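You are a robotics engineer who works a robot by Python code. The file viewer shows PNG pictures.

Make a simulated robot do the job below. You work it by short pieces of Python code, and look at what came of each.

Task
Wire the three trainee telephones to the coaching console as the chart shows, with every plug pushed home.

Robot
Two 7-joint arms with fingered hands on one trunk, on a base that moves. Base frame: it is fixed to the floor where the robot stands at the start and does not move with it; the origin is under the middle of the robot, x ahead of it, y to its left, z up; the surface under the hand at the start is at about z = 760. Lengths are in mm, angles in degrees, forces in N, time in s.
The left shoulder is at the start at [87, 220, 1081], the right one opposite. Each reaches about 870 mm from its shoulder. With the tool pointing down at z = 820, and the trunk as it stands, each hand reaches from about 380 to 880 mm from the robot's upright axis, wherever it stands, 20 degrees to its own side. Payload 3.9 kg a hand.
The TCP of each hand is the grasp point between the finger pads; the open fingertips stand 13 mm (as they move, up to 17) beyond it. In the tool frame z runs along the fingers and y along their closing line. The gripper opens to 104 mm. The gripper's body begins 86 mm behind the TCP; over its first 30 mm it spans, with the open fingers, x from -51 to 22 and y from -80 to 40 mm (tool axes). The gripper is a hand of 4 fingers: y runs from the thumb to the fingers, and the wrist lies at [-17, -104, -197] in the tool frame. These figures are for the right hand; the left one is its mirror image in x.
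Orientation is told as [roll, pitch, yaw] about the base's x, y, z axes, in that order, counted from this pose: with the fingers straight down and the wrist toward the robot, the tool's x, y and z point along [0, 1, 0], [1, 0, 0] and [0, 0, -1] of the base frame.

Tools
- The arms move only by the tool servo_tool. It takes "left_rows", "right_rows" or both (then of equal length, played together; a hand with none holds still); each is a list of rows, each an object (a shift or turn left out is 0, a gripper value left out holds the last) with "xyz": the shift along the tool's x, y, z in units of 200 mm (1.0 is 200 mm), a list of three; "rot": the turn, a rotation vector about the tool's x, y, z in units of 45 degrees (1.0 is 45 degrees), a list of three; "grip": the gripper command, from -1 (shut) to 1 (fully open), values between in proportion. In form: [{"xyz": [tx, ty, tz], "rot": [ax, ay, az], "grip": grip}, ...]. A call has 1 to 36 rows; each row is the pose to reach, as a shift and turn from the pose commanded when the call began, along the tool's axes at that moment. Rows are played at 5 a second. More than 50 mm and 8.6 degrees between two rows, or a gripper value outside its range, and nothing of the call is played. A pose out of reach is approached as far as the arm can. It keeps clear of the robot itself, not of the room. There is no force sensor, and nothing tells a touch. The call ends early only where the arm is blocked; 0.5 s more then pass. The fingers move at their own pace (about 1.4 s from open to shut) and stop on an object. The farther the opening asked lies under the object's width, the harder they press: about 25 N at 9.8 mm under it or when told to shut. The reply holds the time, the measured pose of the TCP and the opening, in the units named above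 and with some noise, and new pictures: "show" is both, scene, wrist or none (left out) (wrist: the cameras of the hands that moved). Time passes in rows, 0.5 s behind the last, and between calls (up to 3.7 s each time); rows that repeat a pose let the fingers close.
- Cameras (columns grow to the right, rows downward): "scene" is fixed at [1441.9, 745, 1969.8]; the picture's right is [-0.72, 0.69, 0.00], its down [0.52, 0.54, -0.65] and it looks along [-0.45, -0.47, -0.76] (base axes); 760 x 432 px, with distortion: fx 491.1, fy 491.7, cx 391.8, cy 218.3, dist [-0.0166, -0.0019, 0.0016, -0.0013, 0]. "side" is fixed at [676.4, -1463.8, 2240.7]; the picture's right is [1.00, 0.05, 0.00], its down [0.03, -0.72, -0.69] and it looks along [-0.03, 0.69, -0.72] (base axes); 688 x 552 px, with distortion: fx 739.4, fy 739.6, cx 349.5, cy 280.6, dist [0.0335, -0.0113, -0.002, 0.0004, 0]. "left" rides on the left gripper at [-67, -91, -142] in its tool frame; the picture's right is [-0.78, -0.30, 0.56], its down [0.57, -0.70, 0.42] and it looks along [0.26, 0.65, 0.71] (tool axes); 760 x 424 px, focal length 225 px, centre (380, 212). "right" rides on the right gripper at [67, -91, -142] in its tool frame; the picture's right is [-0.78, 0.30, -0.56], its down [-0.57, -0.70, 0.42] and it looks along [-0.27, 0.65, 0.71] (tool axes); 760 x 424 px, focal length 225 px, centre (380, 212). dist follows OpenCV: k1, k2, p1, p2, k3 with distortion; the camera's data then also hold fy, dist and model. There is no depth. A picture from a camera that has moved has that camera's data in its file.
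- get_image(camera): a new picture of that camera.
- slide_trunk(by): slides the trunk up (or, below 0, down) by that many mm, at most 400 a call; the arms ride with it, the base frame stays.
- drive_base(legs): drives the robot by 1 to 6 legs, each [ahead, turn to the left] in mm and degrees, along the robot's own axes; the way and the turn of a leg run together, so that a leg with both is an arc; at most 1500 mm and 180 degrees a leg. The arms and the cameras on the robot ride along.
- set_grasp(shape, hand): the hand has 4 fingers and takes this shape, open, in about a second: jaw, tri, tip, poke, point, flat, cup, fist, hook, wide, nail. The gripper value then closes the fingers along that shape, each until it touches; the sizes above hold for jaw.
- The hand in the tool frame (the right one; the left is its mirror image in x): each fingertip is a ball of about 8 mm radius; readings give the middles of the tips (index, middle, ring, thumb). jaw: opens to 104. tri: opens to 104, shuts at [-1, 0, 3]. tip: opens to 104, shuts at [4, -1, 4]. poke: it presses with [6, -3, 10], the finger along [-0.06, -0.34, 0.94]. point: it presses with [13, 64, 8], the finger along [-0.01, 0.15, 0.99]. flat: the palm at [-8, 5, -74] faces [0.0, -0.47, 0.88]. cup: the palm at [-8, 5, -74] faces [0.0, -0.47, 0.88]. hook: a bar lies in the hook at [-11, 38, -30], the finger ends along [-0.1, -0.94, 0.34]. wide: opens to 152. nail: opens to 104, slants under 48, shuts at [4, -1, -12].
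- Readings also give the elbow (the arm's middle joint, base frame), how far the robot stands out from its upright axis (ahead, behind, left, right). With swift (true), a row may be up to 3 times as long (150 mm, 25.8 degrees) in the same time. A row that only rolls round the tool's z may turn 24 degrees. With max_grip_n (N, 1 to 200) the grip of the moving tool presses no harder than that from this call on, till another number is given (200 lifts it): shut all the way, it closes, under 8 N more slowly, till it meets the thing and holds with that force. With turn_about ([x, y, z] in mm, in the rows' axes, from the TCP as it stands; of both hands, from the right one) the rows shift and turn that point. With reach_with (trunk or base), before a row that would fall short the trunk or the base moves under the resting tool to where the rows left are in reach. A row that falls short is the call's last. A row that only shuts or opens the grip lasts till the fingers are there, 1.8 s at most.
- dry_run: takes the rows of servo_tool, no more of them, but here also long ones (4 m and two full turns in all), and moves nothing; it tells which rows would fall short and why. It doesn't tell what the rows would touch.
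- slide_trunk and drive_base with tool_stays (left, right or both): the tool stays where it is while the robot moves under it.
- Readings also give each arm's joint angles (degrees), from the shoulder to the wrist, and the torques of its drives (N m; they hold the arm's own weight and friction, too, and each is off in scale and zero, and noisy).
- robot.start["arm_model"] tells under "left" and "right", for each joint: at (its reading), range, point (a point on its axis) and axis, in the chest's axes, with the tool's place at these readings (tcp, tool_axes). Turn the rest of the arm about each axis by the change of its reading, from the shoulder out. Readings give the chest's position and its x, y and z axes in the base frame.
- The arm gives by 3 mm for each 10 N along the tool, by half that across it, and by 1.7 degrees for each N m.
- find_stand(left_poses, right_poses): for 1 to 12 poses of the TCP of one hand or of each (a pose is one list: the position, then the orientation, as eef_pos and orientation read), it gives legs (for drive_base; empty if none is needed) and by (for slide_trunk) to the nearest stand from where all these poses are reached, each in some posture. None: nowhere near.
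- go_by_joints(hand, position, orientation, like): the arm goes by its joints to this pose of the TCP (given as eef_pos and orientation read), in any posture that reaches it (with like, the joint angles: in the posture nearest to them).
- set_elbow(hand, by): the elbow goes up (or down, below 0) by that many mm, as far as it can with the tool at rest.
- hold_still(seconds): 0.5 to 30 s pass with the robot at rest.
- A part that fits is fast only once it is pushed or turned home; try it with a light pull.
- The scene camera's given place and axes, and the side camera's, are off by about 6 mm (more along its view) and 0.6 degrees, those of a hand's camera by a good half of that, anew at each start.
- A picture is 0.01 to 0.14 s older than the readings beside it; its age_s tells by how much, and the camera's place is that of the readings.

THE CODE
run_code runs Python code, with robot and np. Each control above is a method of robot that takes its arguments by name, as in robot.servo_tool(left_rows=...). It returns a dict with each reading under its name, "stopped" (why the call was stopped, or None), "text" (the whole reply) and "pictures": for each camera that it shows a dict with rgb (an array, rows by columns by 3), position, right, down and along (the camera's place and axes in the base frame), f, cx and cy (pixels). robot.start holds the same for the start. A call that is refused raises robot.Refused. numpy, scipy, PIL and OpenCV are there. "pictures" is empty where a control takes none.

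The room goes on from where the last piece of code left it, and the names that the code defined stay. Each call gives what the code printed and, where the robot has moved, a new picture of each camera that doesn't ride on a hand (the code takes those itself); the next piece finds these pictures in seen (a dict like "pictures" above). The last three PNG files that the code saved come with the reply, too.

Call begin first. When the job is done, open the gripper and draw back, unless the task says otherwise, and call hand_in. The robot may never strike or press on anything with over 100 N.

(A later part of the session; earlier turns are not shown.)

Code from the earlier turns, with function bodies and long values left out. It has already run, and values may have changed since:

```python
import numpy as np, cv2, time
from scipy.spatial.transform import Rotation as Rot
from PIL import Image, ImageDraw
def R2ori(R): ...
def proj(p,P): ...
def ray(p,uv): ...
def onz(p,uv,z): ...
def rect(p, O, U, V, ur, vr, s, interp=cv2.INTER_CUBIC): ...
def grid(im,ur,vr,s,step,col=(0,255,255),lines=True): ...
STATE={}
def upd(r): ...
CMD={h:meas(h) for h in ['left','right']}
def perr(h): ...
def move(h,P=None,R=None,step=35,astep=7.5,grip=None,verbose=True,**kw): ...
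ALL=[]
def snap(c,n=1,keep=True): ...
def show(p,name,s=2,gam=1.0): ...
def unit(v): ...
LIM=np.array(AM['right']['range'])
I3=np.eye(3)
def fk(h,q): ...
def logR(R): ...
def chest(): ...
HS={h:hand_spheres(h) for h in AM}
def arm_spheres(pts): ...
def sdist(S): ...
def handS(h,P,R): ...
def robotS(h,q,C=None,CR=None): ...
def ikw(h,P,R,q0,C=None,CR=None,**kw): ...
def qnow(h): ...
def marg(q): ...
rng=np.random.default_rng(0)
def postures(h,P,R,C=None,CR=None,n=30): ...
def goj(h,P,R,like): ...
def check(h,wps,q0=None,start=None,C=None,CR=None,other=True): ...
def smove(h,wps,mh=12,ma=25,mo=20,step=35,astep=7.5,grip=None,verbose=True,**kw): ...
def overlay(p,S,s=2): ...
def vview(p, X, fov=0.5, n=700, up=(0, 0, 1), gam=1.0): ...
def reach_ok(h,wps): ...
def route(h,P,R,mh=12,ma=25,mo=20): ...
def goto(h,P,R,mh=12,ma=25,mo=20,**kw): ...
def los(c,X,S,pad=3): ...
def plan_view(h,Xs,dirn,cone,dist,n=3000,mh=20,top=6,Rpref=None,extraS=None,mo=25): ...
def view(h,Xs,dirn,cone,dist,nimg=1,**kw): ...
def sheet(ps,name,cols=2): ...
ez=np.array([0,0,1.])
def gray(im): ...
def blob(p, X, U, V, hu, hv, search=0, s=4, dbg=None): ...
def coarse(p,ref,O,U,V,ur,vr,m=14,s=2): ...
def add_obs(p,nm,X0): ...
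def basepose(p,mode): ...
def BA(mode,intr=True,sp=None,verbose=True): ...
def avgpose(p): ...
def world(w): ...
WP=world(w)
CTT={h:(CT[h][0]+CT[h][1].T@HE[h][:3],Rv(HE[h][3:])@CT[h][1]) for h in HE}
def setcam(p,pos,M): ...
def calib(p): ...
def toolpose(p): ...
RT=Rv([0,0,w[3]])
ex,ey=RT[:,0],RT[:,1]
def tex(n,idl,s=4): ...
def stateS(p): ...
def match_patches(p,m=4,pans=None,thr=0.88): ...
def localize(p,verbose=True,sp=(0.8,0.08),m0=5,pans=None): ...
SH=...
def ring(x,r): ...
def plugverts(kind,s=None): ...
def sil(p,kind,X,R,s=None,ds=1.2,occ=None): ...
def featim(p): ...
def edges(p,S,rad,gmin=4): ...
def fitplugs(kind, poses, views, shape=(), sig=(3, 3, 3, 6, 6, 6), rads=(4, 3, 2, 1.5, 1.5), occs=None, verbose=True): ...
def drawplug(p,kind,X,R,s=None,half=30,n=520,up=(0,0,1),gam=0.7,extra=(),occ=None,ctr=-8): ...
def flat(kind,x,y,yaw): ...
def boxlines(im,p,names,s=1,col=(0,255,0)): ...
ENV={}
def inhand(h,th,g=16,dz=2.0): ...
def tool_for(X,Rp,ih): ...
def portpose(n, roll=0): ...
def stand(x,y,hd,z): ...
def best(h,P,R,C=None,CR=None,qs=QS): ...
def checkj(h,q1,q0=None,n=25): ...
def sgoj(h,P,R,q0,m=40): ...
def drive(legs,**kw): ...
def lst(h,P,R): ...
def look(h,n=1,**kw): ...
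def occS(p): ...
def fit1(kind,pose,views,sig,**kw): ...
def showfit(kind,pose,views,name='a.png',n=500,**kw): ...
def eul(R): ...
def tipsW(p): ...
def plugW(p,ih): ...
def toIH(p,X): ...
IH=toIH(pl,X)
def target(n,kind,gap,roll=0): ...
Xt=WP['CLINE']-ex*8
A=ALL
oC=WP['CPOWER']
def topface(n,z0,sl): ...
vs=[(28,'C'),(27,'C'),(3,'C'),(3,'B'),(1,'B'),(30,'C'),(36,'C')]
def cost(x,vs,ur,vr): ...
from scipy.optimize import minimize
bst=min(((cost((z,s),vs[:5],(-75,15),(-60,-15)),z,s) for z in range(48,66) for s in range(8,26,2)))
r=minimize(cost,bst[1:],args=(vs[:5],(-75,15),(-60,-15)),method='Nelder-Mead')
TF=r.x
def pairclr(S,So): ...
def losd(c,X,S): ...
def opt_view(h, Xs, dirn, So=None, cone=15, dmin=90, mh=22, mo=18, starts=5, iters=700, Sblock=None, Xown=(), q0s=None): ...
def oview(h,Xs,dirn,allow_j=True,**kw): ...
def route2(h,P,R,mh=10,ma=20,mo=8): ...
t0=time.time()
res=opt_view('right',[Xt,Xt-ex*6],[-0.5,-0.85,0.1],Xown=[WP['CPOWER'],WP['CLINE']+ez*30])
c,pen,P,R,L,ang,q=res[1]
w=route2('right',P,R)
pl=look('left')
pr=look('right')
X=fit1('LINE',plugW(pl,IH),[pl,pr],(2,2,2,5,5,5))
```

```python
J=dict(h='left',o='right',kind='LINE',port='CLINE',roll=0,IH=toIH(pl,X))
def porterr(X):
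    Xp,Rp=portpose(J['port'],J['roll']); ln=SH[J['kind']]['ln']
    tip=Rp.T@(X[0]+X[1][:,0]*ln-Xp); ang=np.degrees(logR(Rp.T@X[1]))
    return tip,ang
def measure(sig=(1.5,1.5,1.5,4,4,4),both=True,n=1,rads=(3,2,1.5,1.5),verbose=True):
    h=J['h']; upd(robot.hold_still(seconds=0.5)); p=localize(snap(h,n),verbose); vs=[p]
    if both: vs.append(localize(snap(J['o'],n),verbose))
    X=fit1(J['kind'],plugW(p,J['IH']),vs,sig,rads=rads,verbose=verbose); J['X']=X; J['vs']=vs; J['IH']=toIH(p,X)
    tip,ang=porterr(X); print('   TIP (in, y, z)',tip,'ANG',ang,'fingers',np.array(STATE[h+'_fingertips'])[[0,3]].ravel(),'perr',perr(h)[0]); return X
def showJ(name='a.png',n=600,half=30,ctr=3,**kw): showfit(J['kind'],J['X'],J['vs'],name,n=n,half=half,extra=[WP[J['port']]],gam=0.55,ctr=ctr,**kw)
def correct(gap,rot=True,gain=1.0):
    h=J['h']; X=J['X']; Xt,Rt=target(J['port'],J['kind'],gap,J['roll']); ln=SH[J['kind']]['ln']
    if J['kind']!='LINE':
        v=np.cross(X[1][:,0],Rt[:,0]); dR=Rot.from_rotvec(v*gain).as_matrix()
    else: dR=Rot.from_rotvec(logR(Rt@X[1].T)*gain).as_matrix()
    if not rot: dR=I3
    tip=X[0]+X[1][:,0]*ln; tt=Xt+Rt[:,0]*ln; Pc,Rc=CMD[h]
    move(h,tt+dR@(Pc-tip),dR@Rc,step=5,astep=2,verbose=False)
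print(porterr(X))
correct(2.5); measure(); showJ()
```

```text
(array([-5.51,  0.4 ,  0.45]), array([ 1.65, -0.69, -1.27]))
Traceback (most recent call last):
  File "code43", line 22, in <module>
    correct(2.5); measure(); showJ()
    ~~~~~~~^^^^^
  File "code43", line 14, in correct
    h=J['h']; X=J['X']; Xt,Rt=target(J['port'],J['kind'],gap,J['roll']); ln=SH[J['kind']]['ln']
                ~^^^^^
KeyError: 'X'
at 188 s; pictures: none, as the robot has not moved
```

```python
J['X']=X
correct(2.5); measure(); showJ()
```

```text
loc 41 left {'con': 16} out 0 med 0.13 d [ 0.3   0.35  1.26 -0.08  0.13 -0.01]
loc 42 right {'C': 10} out 8 med 0.36 d [ 0.94 -0.04  0.04  0.06 -0.07 -0.15]
fit LINE [(41, 37, 72), (42, 70, 115)] dx [-0.14  0.3  -0.54 -0.08 -2.96 -1.7 ] sd [0.11 0.11 0.11 0.46 0.39 0.45] {}
   TIP (in, y, z) [-3.18  0.41  0.81] ANG [ 0.08 -3.03 -1.5 ] fingers [ -8.1   9.9   4.3   0.1 -13.6   2.1] perr [0.37 0.67 1.21]
at 189 s; pictures: scene, side, a.png
```

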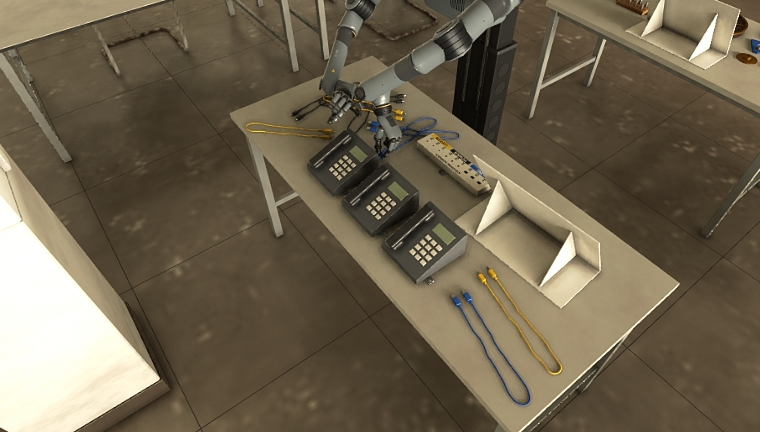

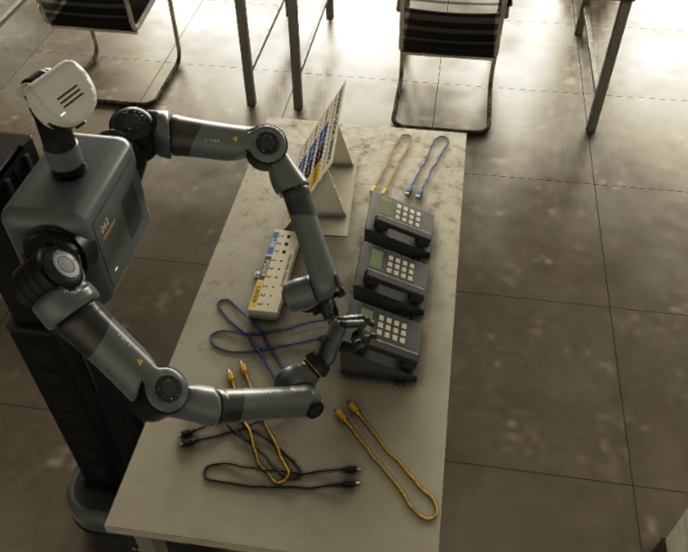

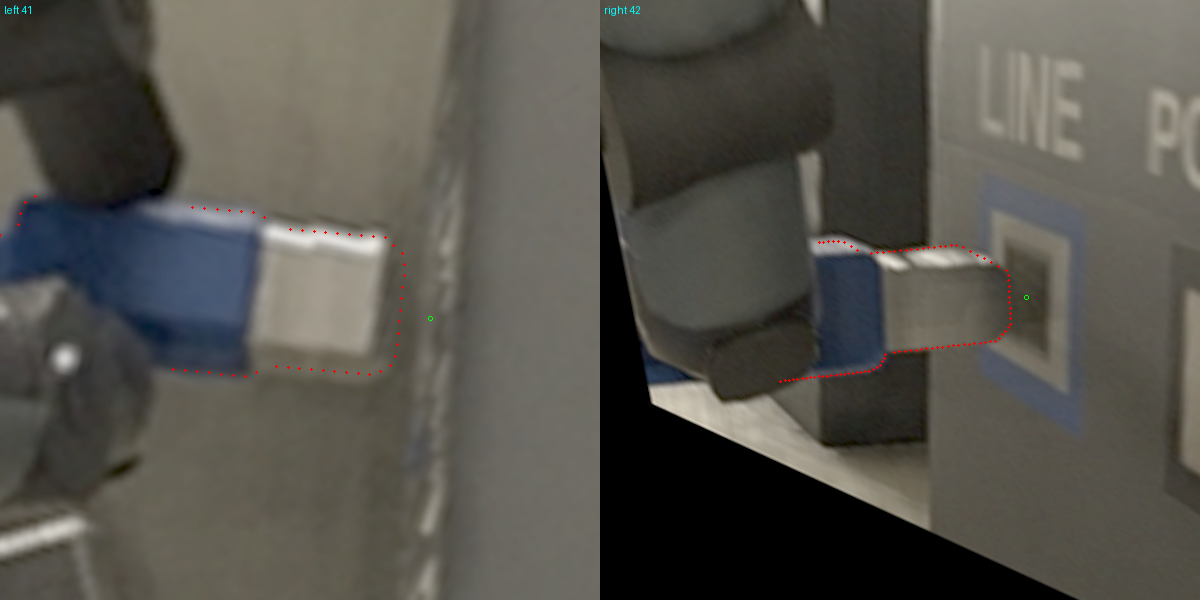

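```python
for i in range(3):
    upd(robot.hold_still(seconds=1.5)); measure(verbose=False); print(STATE['t'])
p=J['vs'][1]
for X_,uv,n,sc in match_patches(p,2.5): print((RT.T@(X_-WP['CPOWER'])).round(0),(proj(p,X_)-uv).round(2),round(sc,2),uv.round())
```

```text
TIP (in, y, z) [-2.99  0.28  0.63] ANG [ 0.84 -2.91 -1.64] fingers [ -8.1   9.9   4.3   0.1 -13.6   2.1] perr [0.47 0.57 1.01]
191.1
   TIP (in, y, z) [-2.98  0.43  0.61] ANG [ 0.88 -2.91 -1.19] fingers [ -8.1   9.9   4.3   0.1 -13.6   2.1] perr [0.47 0.57 1.01]
193.1
   TIP (in, y, z) [-3.03  0.27  0.64] ANG [ 0.32 -3.1  -1.73] fingers [ -8.1   9.9   4.3   0.1 -13.6   2.1] perr [0.47 0.57 1.01]
195.1
[  0. -39.  39.] [-0.07 -0.02] 0.93 [208. 172.]
[-0. 13. 20.] [-0.06  0.11] 0.89 [144. 123.]
[ 0.  0. 20.] [-0.15  0.07] 0.93 [145. 135.]
[  0. -13.  20.] [-0.03  0.11] 0.94 [147. 148.]
[  0. -37.  20.] [-0.03  0.07] 0.94 [151. 178.]
[  0. -50.  20.] [-0.   0.1] 0.95 [154. 197.]
[  0. -62.  20.] [-0.13  0.14] 0.94 [157. 218.]
[-0. 39. -7.] [ 0.3  -0.05] 0.96 [ 68. 105.]
[-0. 11.  7.] [ 0.55 -0.31] 0.98 [107. 128.]
[-0. 11. -7.] [-0.76 -0.12] 0.99 [ 63. 130.]
[  0. -11.   7.] [ 0.51 -0.21] 0.99 [106. 151.]
[  0. -11.  -7.] [-0.67 -0.07] 0.99 [ 57. 155.]
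[  0. -39.   7.] [ 0.39 -0.34] 0.99 [105. 188.]
[  0. -39.  -7.] [-0.73  0.  ] 0.99 [ 46. 198.]
[  0. -61.   7.] [ 0.6  -0.21] 0.99 [103. 228.]
[0. 0. 0.] [0.14 0.35] 0.95 [ 84. 140.]
[  0. -50.   0.] [-0.03  0.54] 0.99 [ 74. 212.]
at 195 s; pictures: scene, side
```

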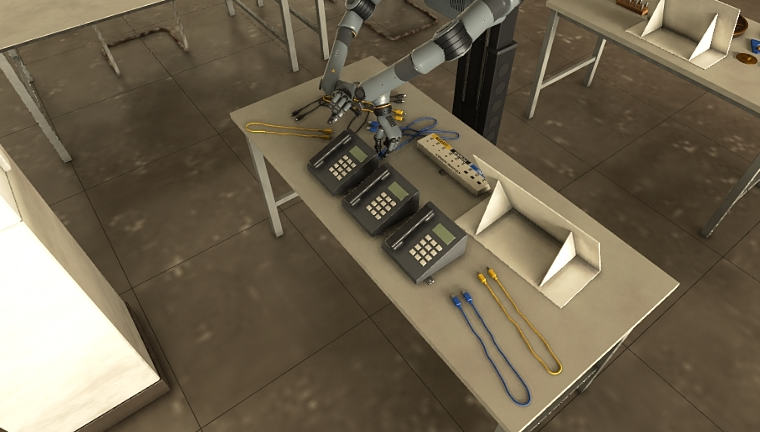

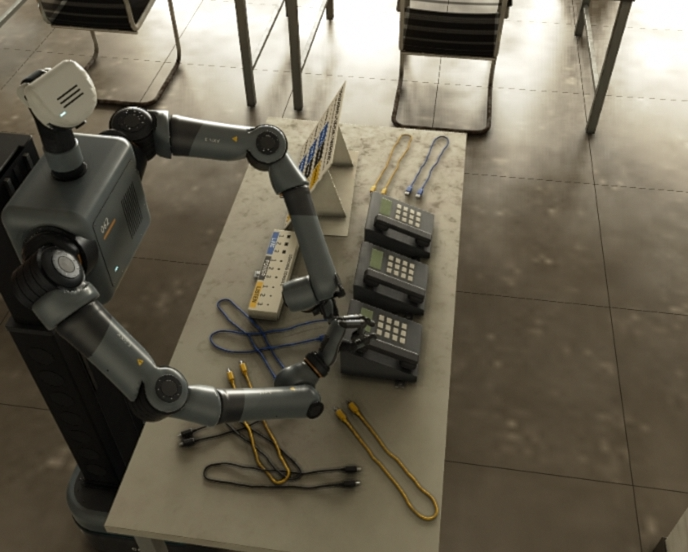

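```python
ih0=J['IH']; T0=toolpose(J['vs'][0])
correct(2.0); measure(verbose=False); T1=toolpose(J['vs'][0])
print('in-hand change',ih0[1].T@(J['IH'][0]-ih0[0]),np.degrees(logR(ih0[1].T@J['IH'][1])),'tool turn',RT.T@np.degrees(logR(T1[1]@T0[1].T)))
showJ()
```

```text
TIP (in, y, z) [-1.59  0.07 -0.58] ANG [-1.53  1.96  0.41] fingers [ -8.1   9.9   4.3   0.1 -13.6   2.1] perr [-0.42  1.19 -0.03]
in-hand change [ 0.51  0.06 -0.07] [-1.37  1.79  0.7 ] tool turn [-0.48  3.27  1.43]
at 196 s; pictures: scene, side, a.png
```

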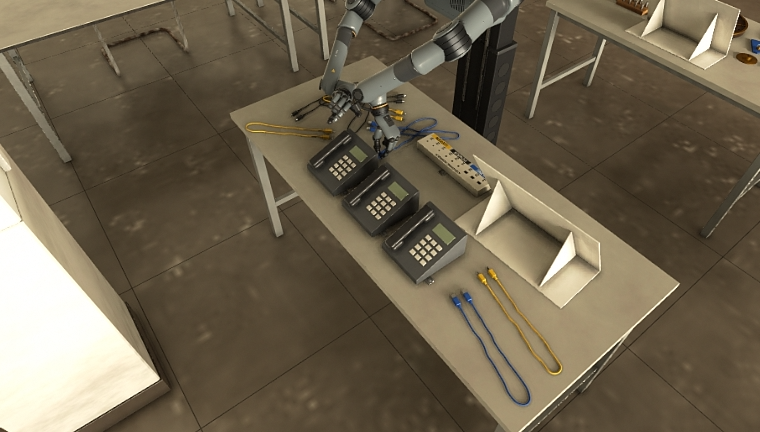

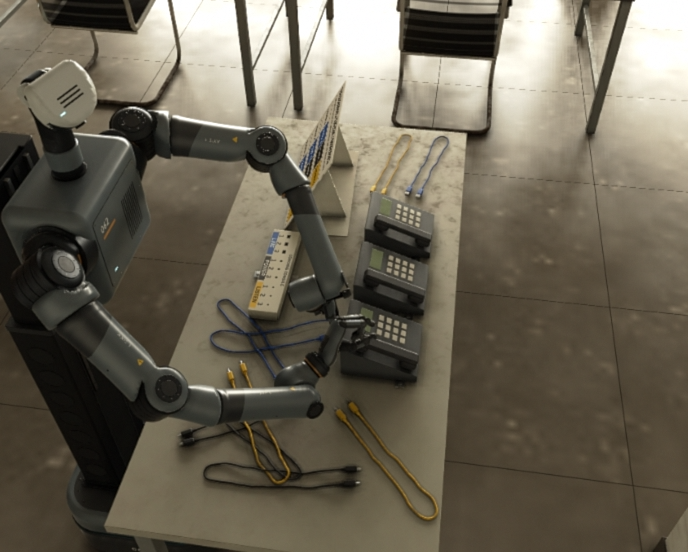

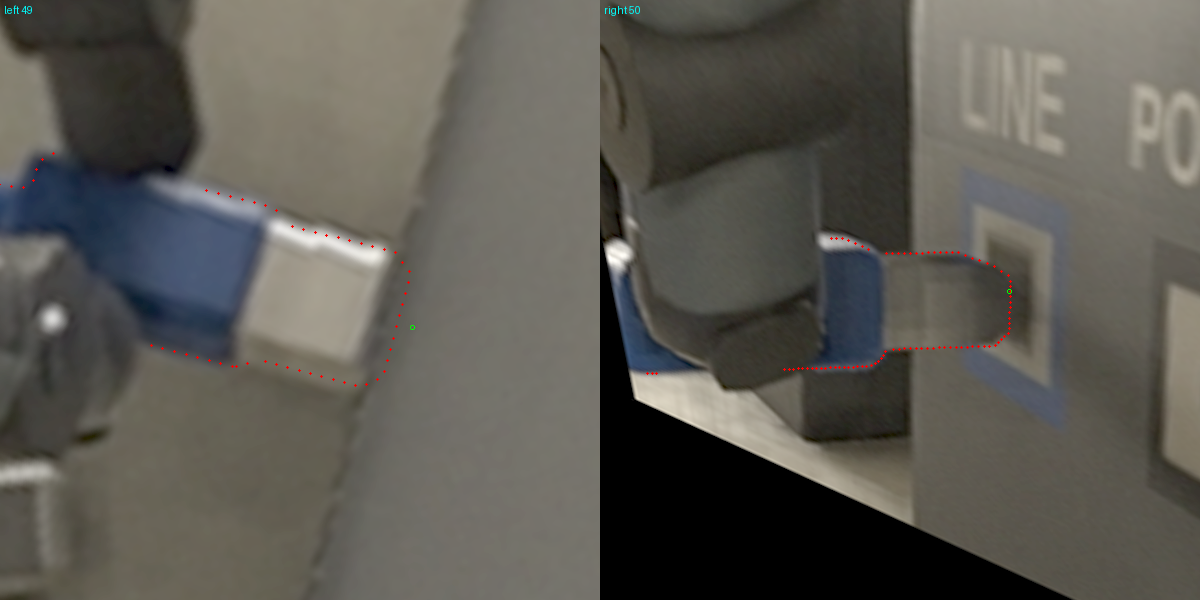

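```python
def force(h,tq0):
    C,CR=chest(); Pq,Rq,pts,axs=fk(h,qnow(h)); Jv=np.cross(axs,Pq-pts)/1000
    d=np.array(STATE[h+'_joint torques'])-tq0; w=np.array([1,1,1,1,2,2,2.])
    return CR@np.linalg.lstsq(Jv*w[:,None],d*w,rcond=None)[0]
def axis(): return portpose(J['port'],J['roll'])[1]
def push(d,step=1.5,meas_=True,lat=(0,0),**kw):
    h=J['h']; Rp=axis()
    if 'tq0' not in J: J['tq0']=np.array(STATE[h+'_joint torques'])
    move(h,CMD[h][0]+Rp@[d,lat[0],lat[1]],step=step,verbose=False)
    print('push',d,'F',(Rp.T@force(h,J['tq0'])).round(1),'perr',(Rp.T@perr(h)[0]).round(1),'gap',STATE[h+'_finger_gap'])
    if meas_: measure(verbose=False,**kw)
correct(1.5,gain=0.5); J.pop('tq0',None)
push(2.5); push(3); showJ()
```

```text
push 2.5 F [-0.  -0.4  0.2] perr [ 0.7 -0.6 -0.2] gap 10.0
   TIP (in, y, z) [ 0.57 -0.09 -0.07] ANG [-0.77  0.8   0.68] fingers [ -8.1   9.9   4.3   0.1 -13.6   2.1] perr [ 0.52 -0.72 -0.3 ]
push 3 F [ 2.1 -1.2 -0.2] perr [ 0.3  0.6 -1.1] gap 10.1
   TIP (in, y, z) [ 2.43  1.3  -0.24] ANG [-1.15  1.62  1.05] fingers [ -8.1   9.9   4.3   0.5 -13.1   1.6] perr [-0.56  0.4  -0.9 ]
at 199 s; pictures: scene, side, a.png
```

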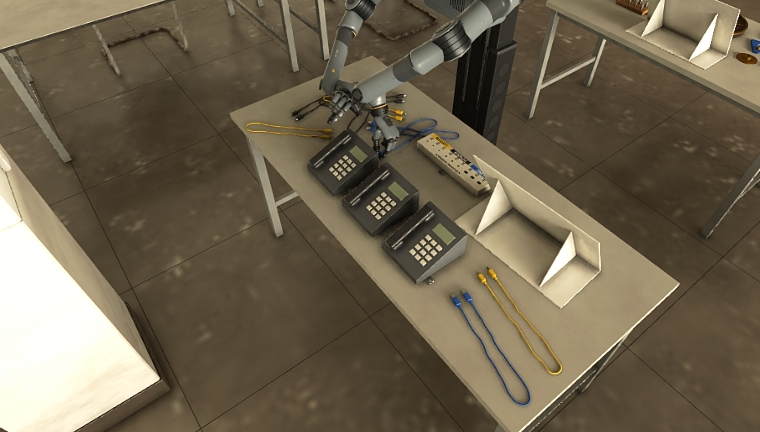

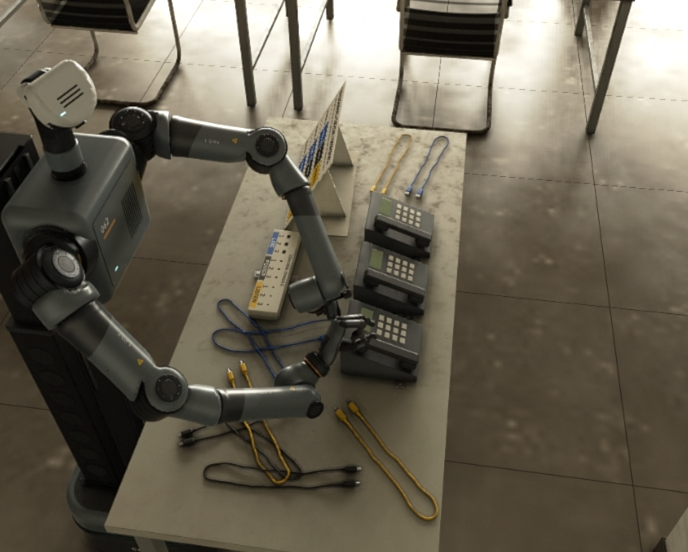

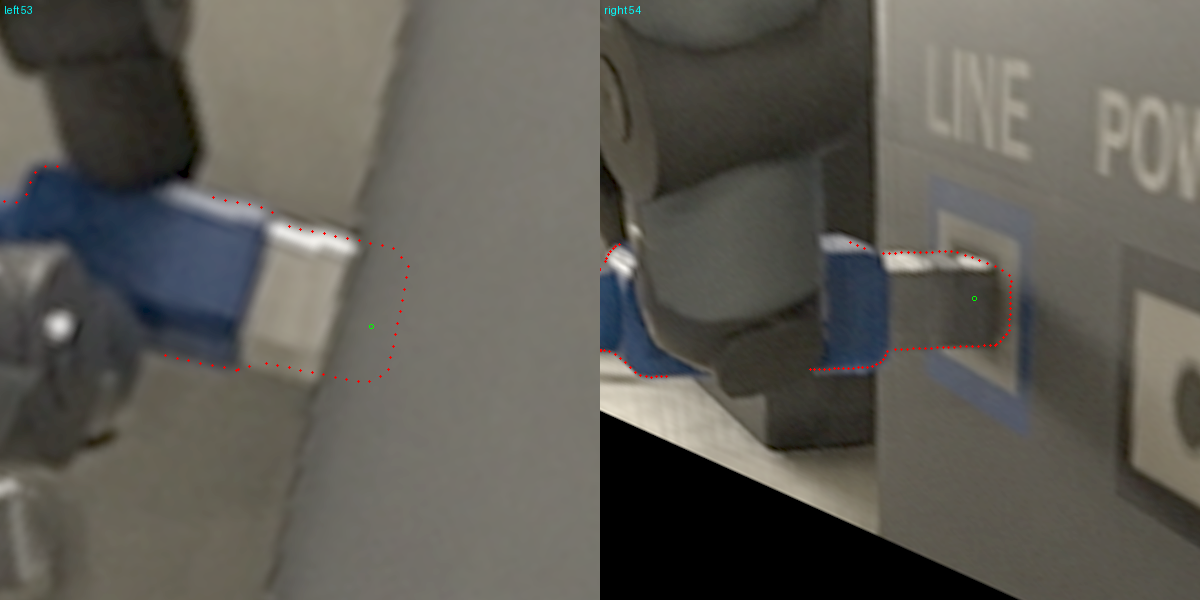

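```python
_sil0=sil
def boxhit(c,P3,name,grow=0.6):
    o,hf,R=ENV[name]; a=(c-o)@R; b=(P3-o)@R; d=b-a; d=np.where(np.abs(d)<1e-9,1e-9,d)
    t1=(-hf-grow-a)/d;t2=(hf+grow-a)/d; tn=np.minimum(t1,t2).max(1); tf=np.maximum(t1,t2).min(1)
    return (tn<tf)&(tn<1)&(tf>0)
def sil(p,kind,X,R,s=None,ds=1.2,occ=None):
    S=_sil0(p,kind,X,R,s,ds,occ)
    if not S: return S
    Vs=[X+v@R.T for v in plugverts(kind,s)]; P3=np.array([Vs[k][i0]*(1-w)+Vs[k][i1]*w for k,i0,i1,w,_,_ in S])
    bad=np.zeros(len(S),bool)
    for n in ('phA','phB','phC','console'): bad|=boxhit(p['position'],P3,n)
    return [a for a,b in zip(S,bad) if not b]
push(3); push(3); showJ(ctr=-3)
```

```text
push 3 F [ 4.5 -2.8 -1.5] perr [-2.7  1.   0.2] gap 8.5
   TIP (in, y, z) [ 2.79  1.07 -0.21] ANG [-0.33  1.73 -0.28] fingers [ -8.1   9.9   4.3   0.5 -13.1   1.6] perr [-2.55  1.32  0.1 ]
push 3 F [ 4.7 -2.7 -0.5] perr [-2.8  0.6 -0.6] gap 8.5
   TIP (in, y, z) [ 6.04  1.5  -0.21] ANG [-0.01  2.12  1.99] fingers [ -8.1   9.9   4.3  -0.5 -13.1   1.8] perr [-2.73  0.93 -0.7 ]
at 202 s; pictures: scene, side, a.png
```

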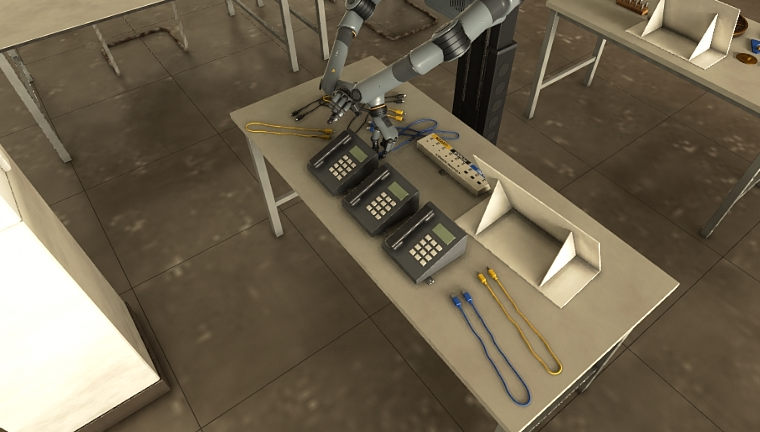

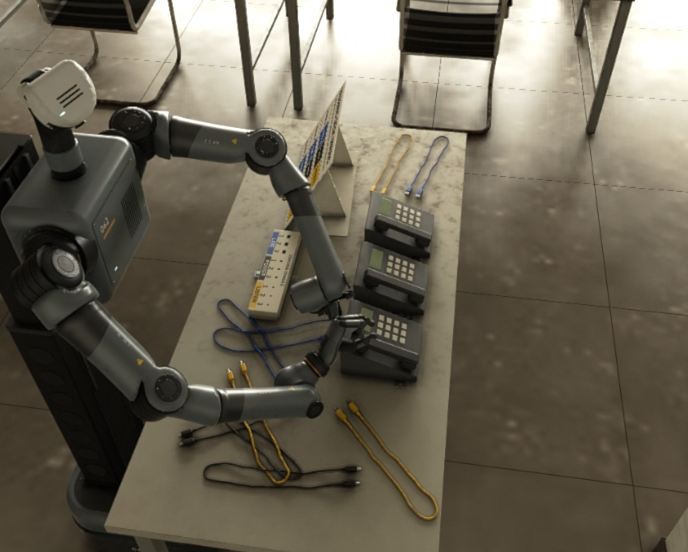

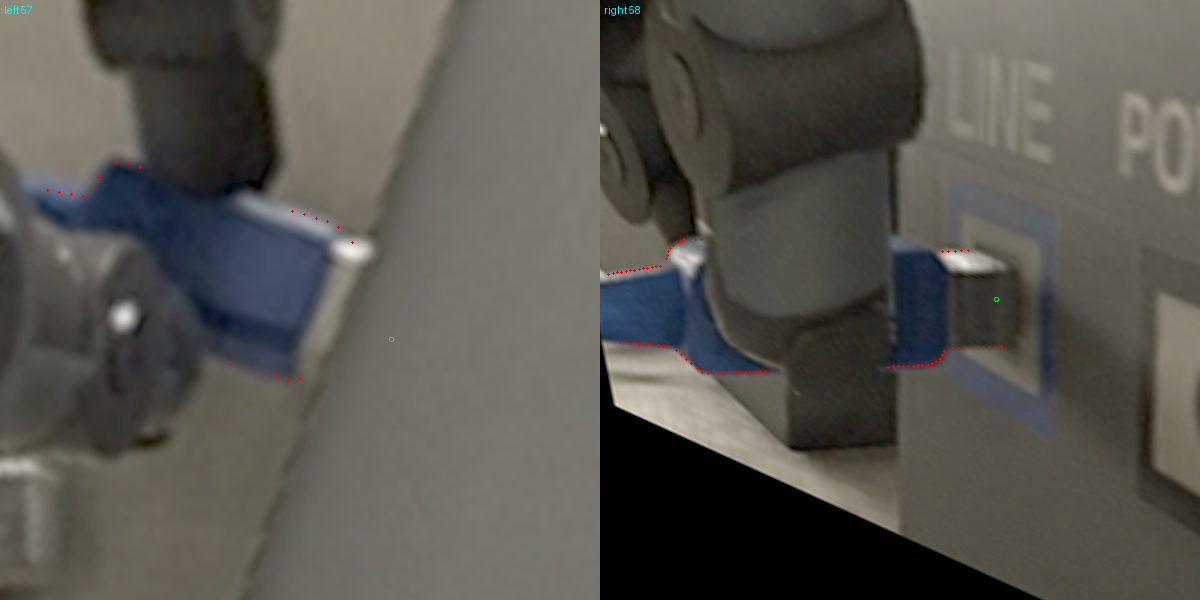

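```python
push(3); push(3); push(2); showJ(ctr=-6)
```

```text
push 3 F [ 8.7 -2.8 -1.2] perr [-3.8  0.9 -1.8] gap 8.4
   TIP (in, y, z) [ 7.34  1.96 -0.41] ANG [-0.54  2.39  1.79] fingers [ -8.1   9.9   4.3   1.  -13.3   2.1] perr [-3.71  1.15 -1.8 ]
push 3 F [10.5 -3.2 -2.8] perr [-4.   1.   0.2] gap 8.5
   TIP (in, y, z) [ 7.89  1.68 -0.29] ANG [0.28 2.52 1.6 ] fingers [ -8.1   9.9   4.3   1.  -13.3   2.1] perr [-3.89  1.47  0.2 ]
push 2 F [13.3 -4.  -1.5] perr [-5.6  0.6  0.3] gap 8.5
   TIP (in, y, z) [ 8.98  1.35 -0.25] ANG [0.11 1.91 1.84] fingers [ -8.1   9.9   4.3   1.  -13.3   2.1] perr [-6.58  1.08 -0.5 ]
at 205 s; pictures: scene, side, a.png
```

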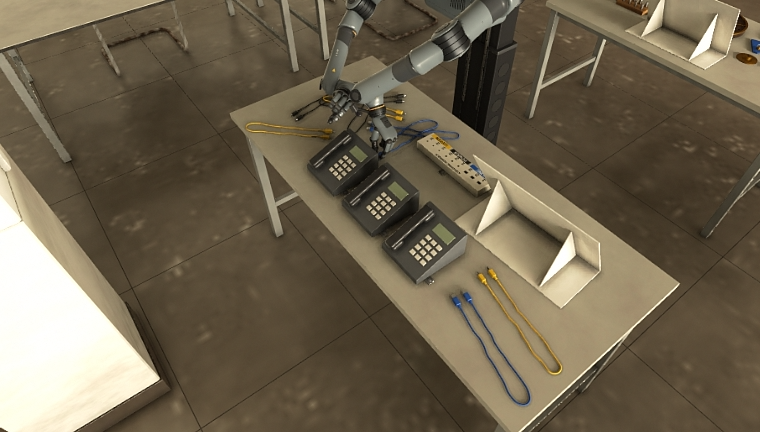

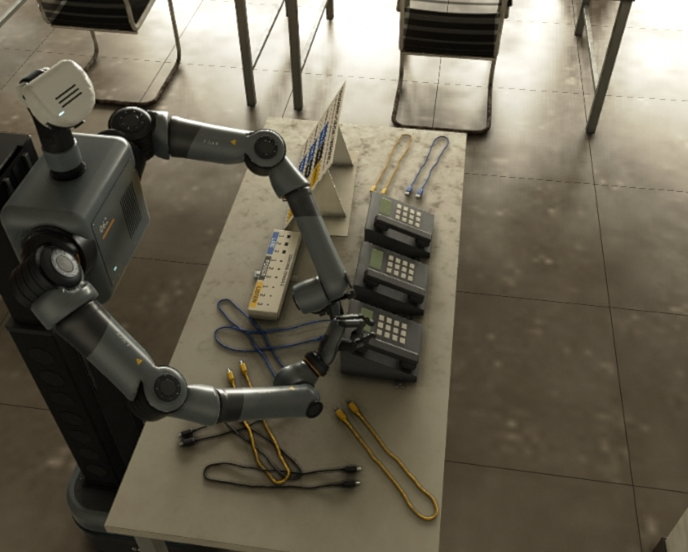

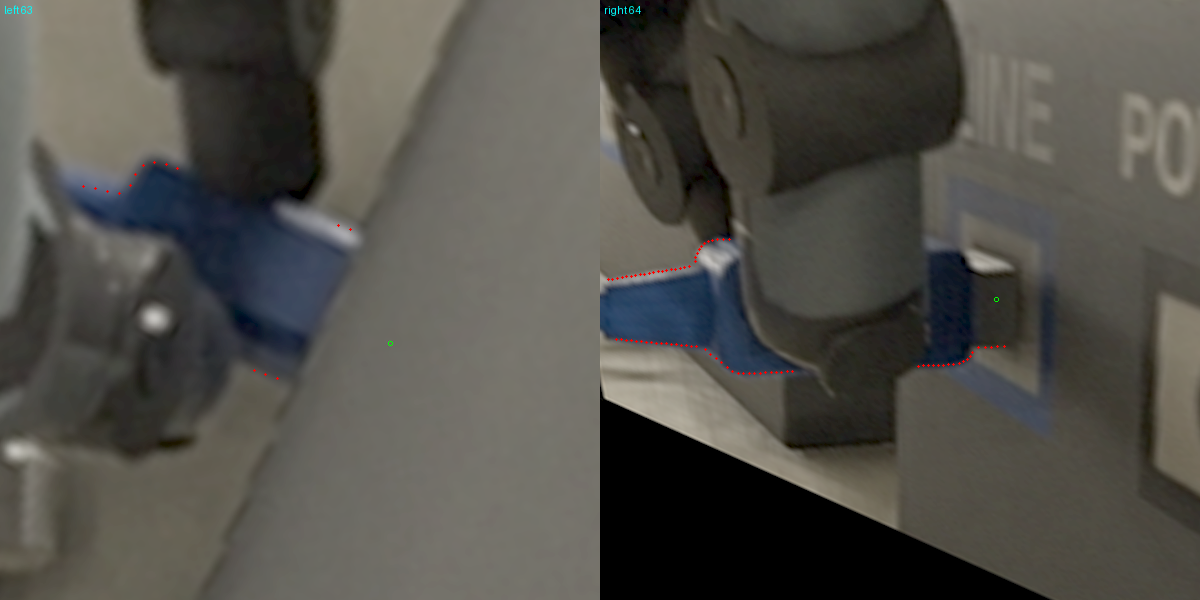

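```python
push(1,lat=(1.2,0.4)); push(2); showJ(ctr=-6)
```

```text
push 1 F [12.2 -2.2 -1.1] perr [-6.   0.3 -0.9] gap 8.5
   TIP (in, y, z) [10.81  1.61 -0.26] ANG [1.   1.9  0.58] fingers [ -8.1   9.9   4.3   1.  -13.3   2.1] perr [-5.7   0.89 -0.9 ]
push 2 F [12.5 -1.9 -1.7] perr [-6.   0.1  0.2] gap 8.5
   TIP (in, y, z) [13.22  6.33 -0.92] ANG [4.51 3.11 8.14] fingers [ -8.1   9.9   4.3   0.  -12.9   2.8] perr [-6.29  0.4   0.1 ]
at 207 s; pictures: scene, side, a.png
```

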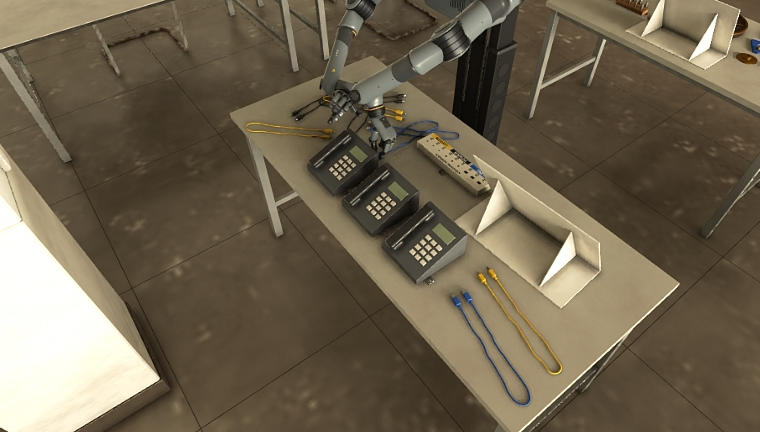

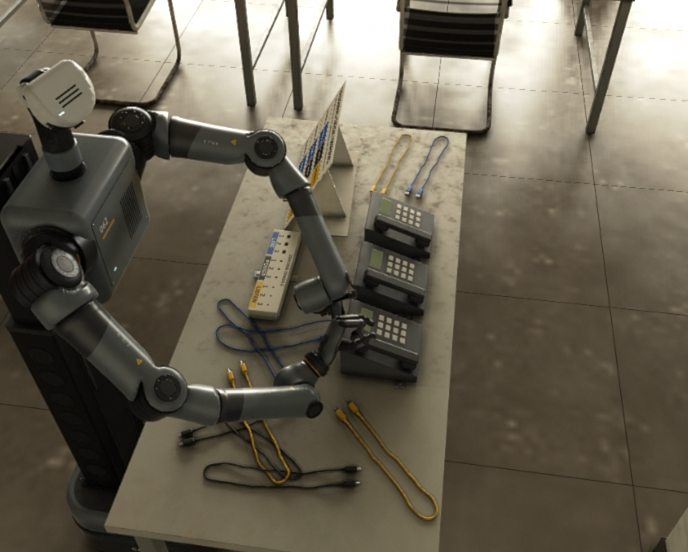

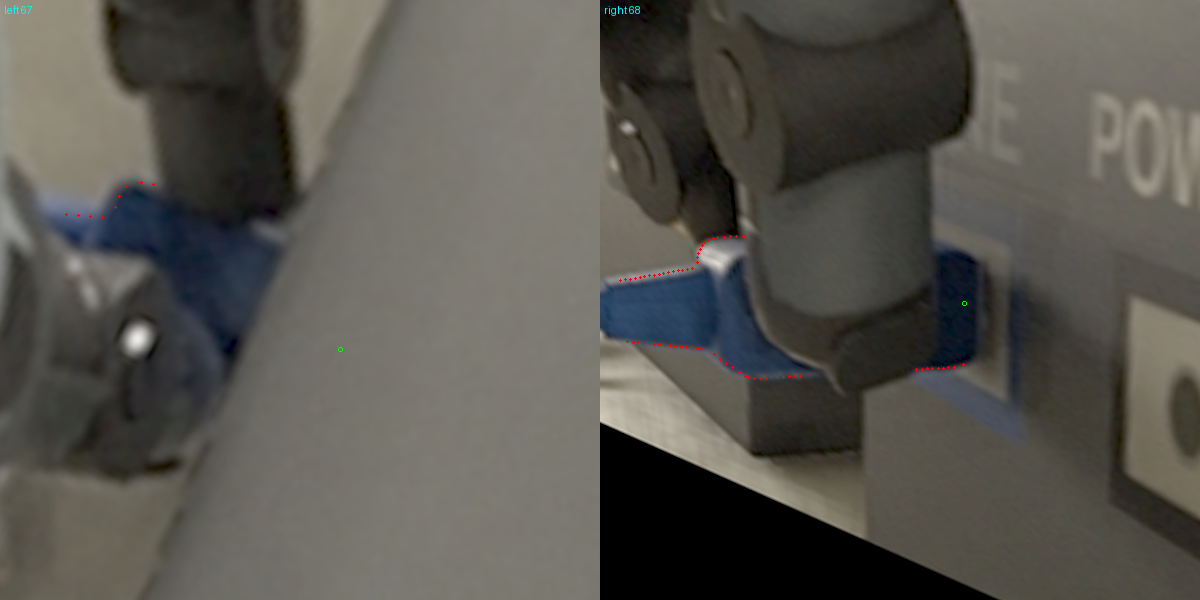

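```python
def edgescore(p,kind,X,R,occ):
    S=sil(p,kind,X,R,occ=occ)
    if len(S)<3: return 0,0
    pt=np.array([a[4] for a in S]); n=np.array([a[5] for a in S]); F=featim(p)
    a=(pt+0.6*n).astype(np.float32)[None]; b=(pt-0.6*n).astype(np.float32)[None]
    g=np.linalg.norm(cv2.remap(F,a[...,0],a[...,1],cv2.INTER_CUBIC)-cv2.remap(F,b[...,0],b[...,1],cv2.INTER_CUBIC),axis=2)[0]
    return np.minimum(g,35).sum(),len(g)
def depthfit(port,kind,roll,vs,lo=-10,hi=2):
    # gap: how far the body's front is from the panel (negative = out)
    Xp,Rp=portpose(port,roll); occ=[occS(p) for p in vs]; ds=np.arange(lo,hi+0.01,0.5); sc=[]
    for d in ds:
        e=np.array([edgescore(p,kind,Xp+Rp[:,0]*d,Rp,o) for p,o in zip(vs,occ)]).sum(0); sc.append(e[0]/(e[1]+10))
    d=ds[int(np.argmax(sc))]
    X=fit1(kind,(Xp+Rp[:,0]*d,Rp),vs,(1,0.25,0.25,1.5 if kind=='LINE' else 5,1,1),rads=(1.5,1.25,1.0),verbose=False)
    return X,float((X[0]-Xp)@Rp[:,0])
def depth(cams=None,lo=-12):
    upd(robot.hold_still(seconds=0.5)); vs=[localize(snap(c),False) for c in (cams or (J['h'],J['o']))]
    X,d=depthfit(J['port'],J['kind'],J['roll'],vs,lo); J['X']=X;J['vs']=vs; print('   body front at %.2f'%d,'ang',porterr(X)[1],np.array(STATE[J['h']+'_fingertips'])[[0,3]].ravel()); return d
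depth()
for i in range(2): push(2,meas_=False); depth()
showJ(ctr=-10)
```

```text
body front at -5.51 ang [-1.12 -0.01 -0.41] [ -8.1   9.9   4.3   0.  -12.9   2.8]
push 2 F [14.9 -0.6 -2.3] perr [-7.4 -0.6  0.6] gap 8.5
   body front at -2.80 ang [-1.74  0.19 -0.09] [ -8.1   9.9   4.3   0.  -12.9   2.8]
push 2 F [18.  -1.7  0.9] perr [-9.  -0.6  0.5] gap 8.5
   body front at -0.55 ang [-0.85  0.62  0.06] [ -8.1   9.9   4.3   0.  -12.9   2.8]
at 210 s; pictures: scene, side, a.png
```

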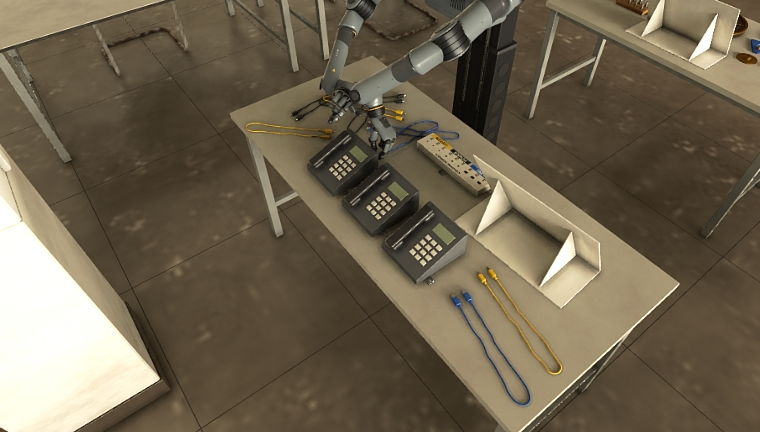

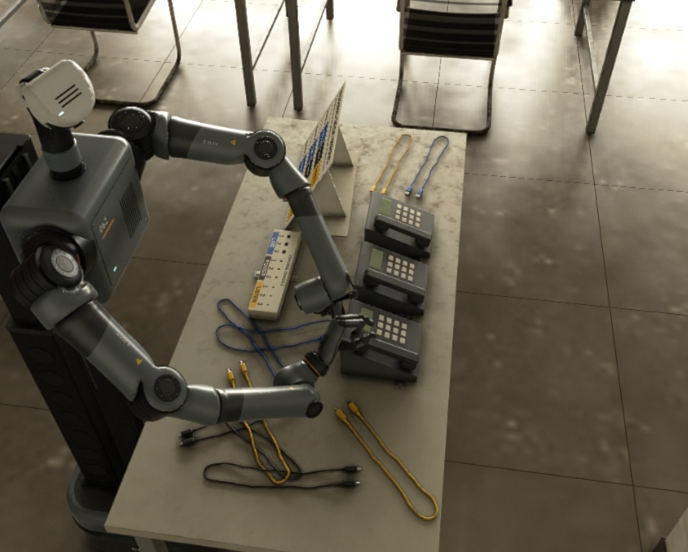

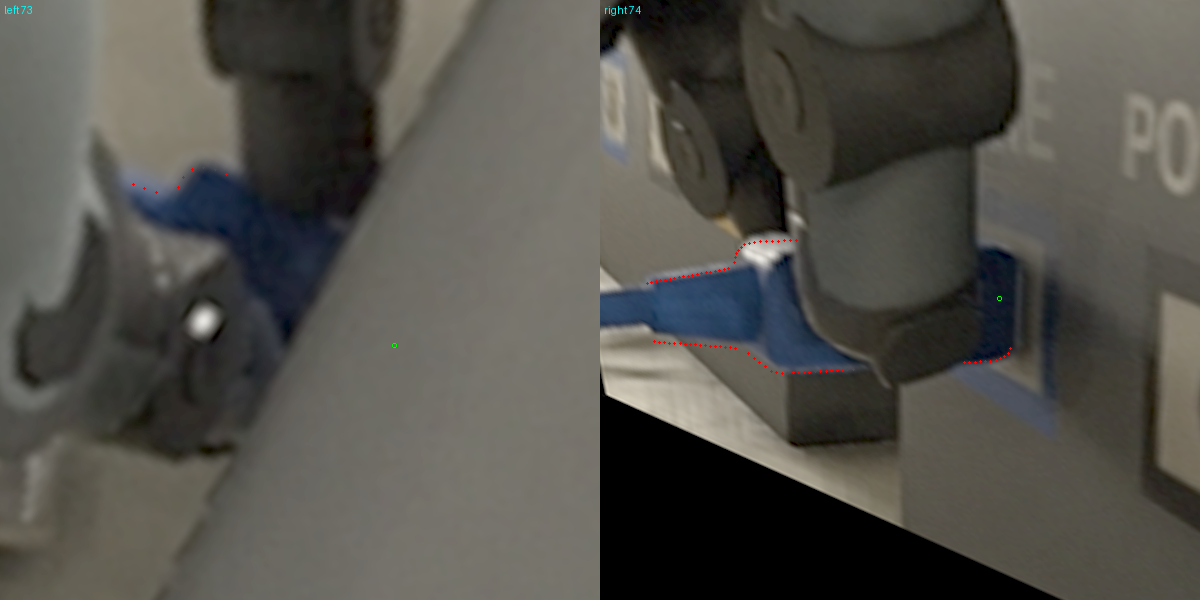

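```python
def fixedview(p,port,half=25,n=400,back=12,gam=0.55):
    Xp,Rp=portpose(port); C=Xp-Rp[:,0]*back; return vview(p,C,half/np.linalg.norm(C-p['position']),n,(0,0,1),gam)['rgb']
ims=[]
for i in (64,66,68,70,72,74):
    q=dict(ALL[74]); q['rgb']=ALL[i]['rgb']; im=Image.fromarray(fixedview(q,'CLINE',25,500)); d=ImageDraw.Draw(im)
    for x in range(0,500,50): d.line([(x,0),(x,500)],fill=(0,255,255),width=1) if x in (50,200,400) else None
    ims.append(np.array(im))
sheet(ims,'a.png',3)
```

```text
at 210 s; pictures: a.png
```

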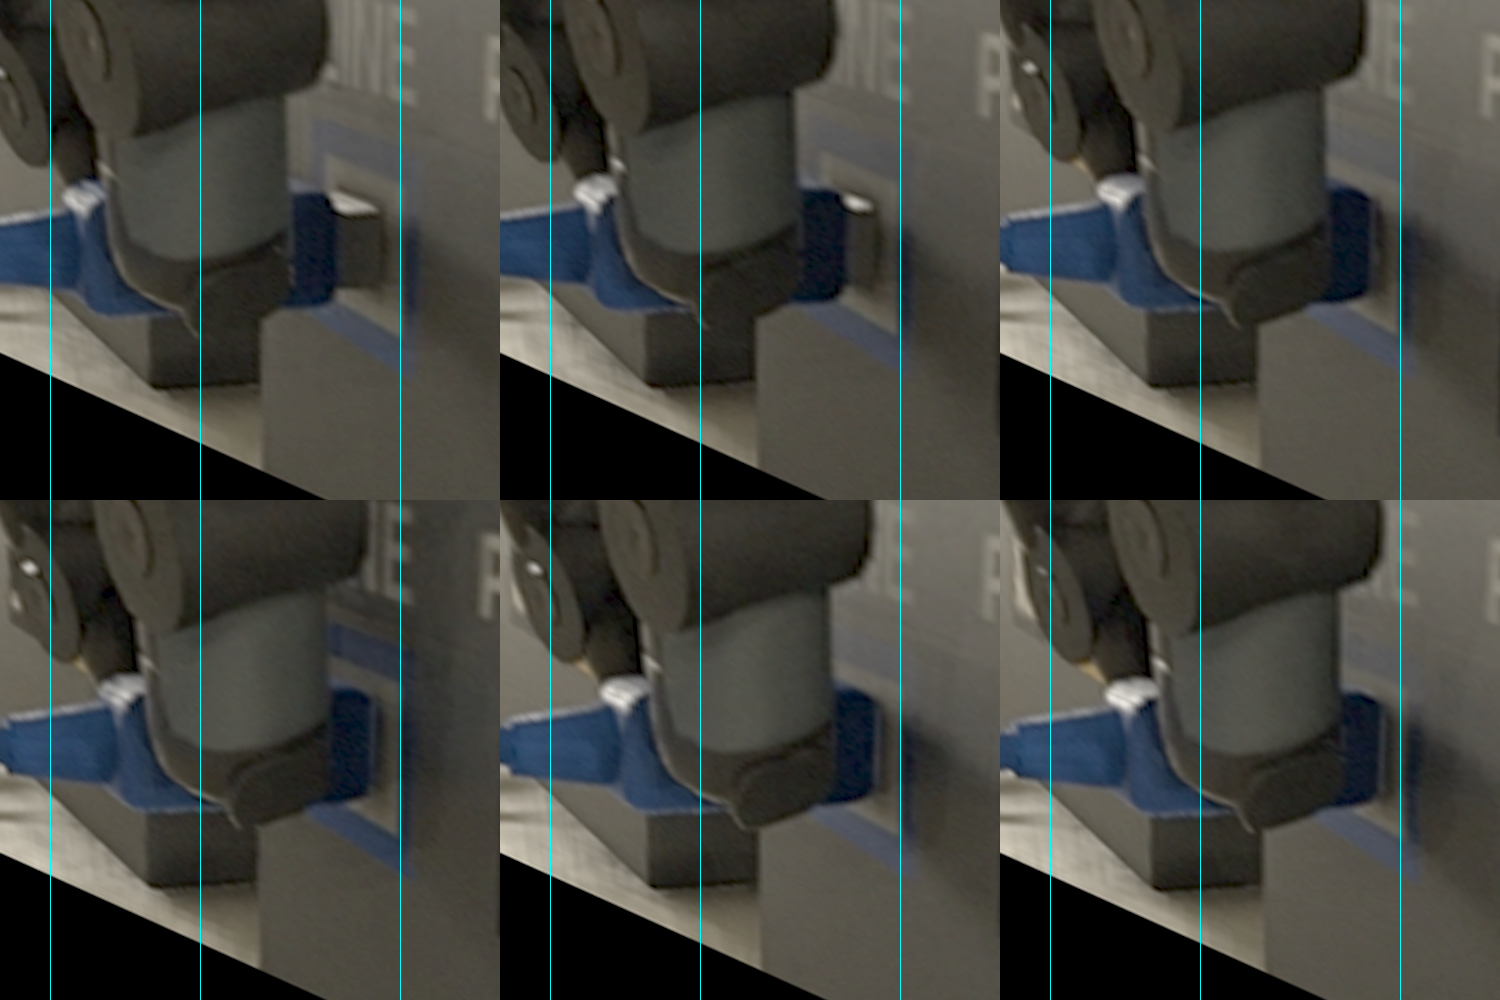

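```python
def axstrip(p,port,kind,roll=0,s=8,back=(-45,5),hv=10):
    # picture on the plane through the plug's axis that faces the camera; columns = mm along the axis
    Xp,Rp=portpose(port,roll); a=Rp[:,0]; d=unit(Xp-a*20-p['position']); V=unit(np.cross(d,a))
    if V[2]>0.3: V=-V
    return rect(p,Xp,a,V,back,(-hv,hv),s)
def track(p0,p1,port,kind,roll=0,ur=(-40,-22),hv=7,m=6):
    T=axstrip(p0,port,kind,roll,8,ur,hv).astype(np.float32); I=axstrip(p1,port,kind,roll,8,(ur[0]-m,ur[1]+m),hv+1.5).astype(np.float32)
    ch=lambda a:np.dstack([np.sqrt(a[...,2]+4)-np.sqrt(a[...,0]+4),0.3*np.sqrt(a.mean(2)+4)]).astype(np.float32)
    r=cv2.matchTemplate(ch(I),ch(T),cv2.TM_CCOEFF_NORMED); j,i=np.unravel_index(r.argmax(),r.shape); return i/8-m,round(float(r.max()),2)
push(2,meas_=False); depth()
print([(i,track(ALL[74],ALL[i],'CLINE','LINE')) for i in (64,66,68,70,72,74,76)])
sheet([np.array(grid((255*(axstrip(ALL[i],'CLINE','LINE',s=12)/255.)**0.55).astype(np.uint8),(-45,5),(-10,10),12,5,lines=False)) for i in (68,72,74,76)],'a.png',2)
```

```text
push 2 F [15.  -1.5 -1.5] perr [-7.3 -1.1  0.3] gap 8.5
   body front at -0.65 ang [ 0.03 -0.01 -0.26] [ -8.1   9.9   4.3   5.9 -10.9   0.7]
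[(64, (np.float64(-3.625), 0.84)), (66, (np.float64(-2.125), 0.89)), (68, (np.float64(-0.375), 0.99)), (70, (np.float64(-0.25), 0.99)), (72, (np.float64(-0.125), 0.99)), (74, (np.float64(0.0), 1.0)), (76, (np.float64(-0.375), 0.99))]
at 212 s; pictures: scene, side, a.png
```

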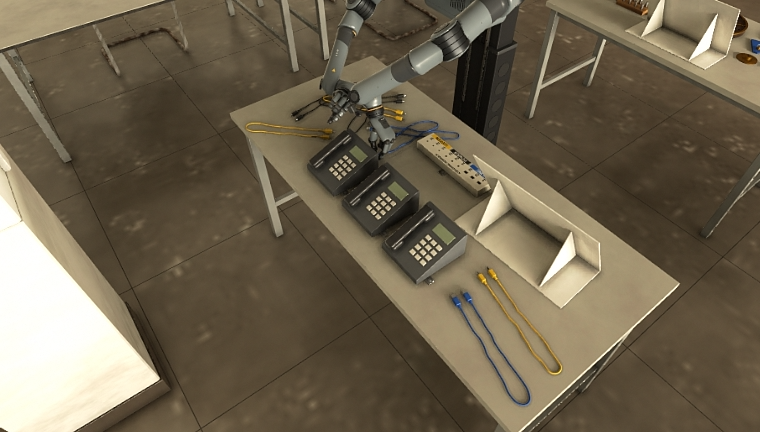

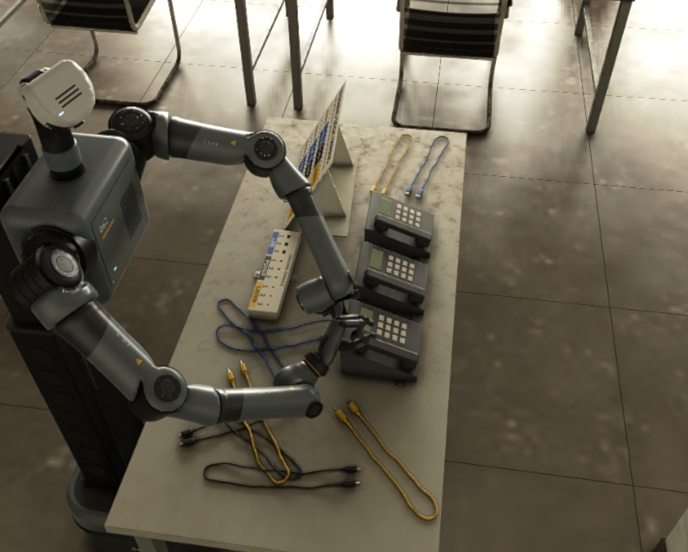

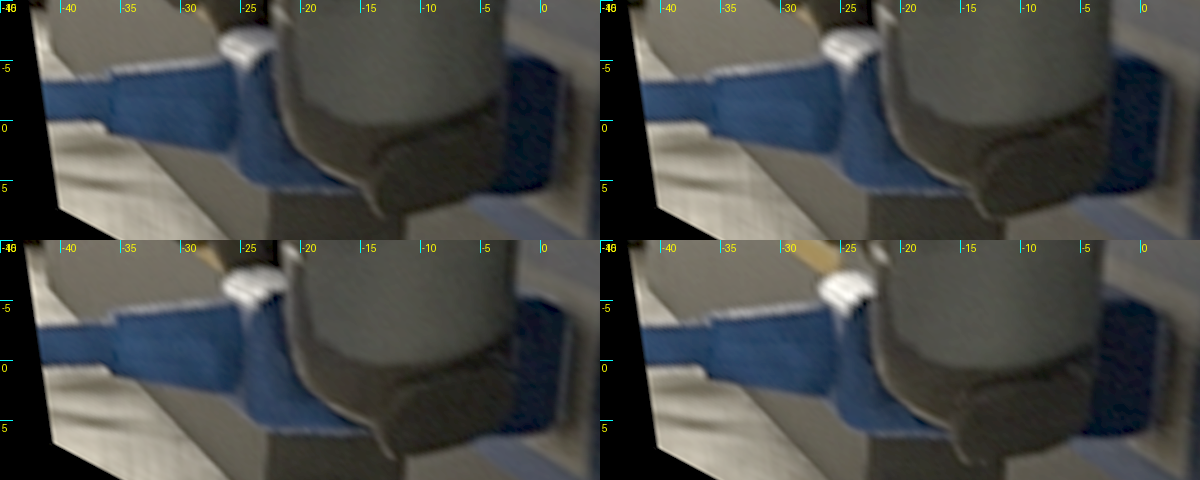

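```python
for d in (-5,-3,-2,-2):
    push(d,meas_=False); upd(robot.hold_still(seconds=0.5)); p=localize(snap('right'),False); print(track(ALL[74],p,'CLINE','LINE'),STATE['left_fingertips'][3])
```

```text
push -5 F [ 7.1 -1.3  0.1] perr [-2.1 -1.4 -0.3] gap 8.0
(np.float64(-0.125), 0.98) [2.8, -11.9, 2.3]
push -3 F [ 3.4 -0.1  1.6] perr [-1.2 -0.8 -0.6] gap 7.7
(np.float64(0.125), 0.97) [1.4, -12.0, 2.3]
push -2 F [1.9 1.2 0.2] perr [ 1.2 -0.7 -0.7] gap 7.7
(np.float64(0.375), 0.98) [1.2, -14.2, 2.3]
push -2 F [-0.   2.3  0.5] perr [ 1.4 -0.4 -1.3] gap 8.1
(np.float64(0.375), 0.97) [0.7, -13.6, 3.1]
at 217 s; pictures: scene, side
```

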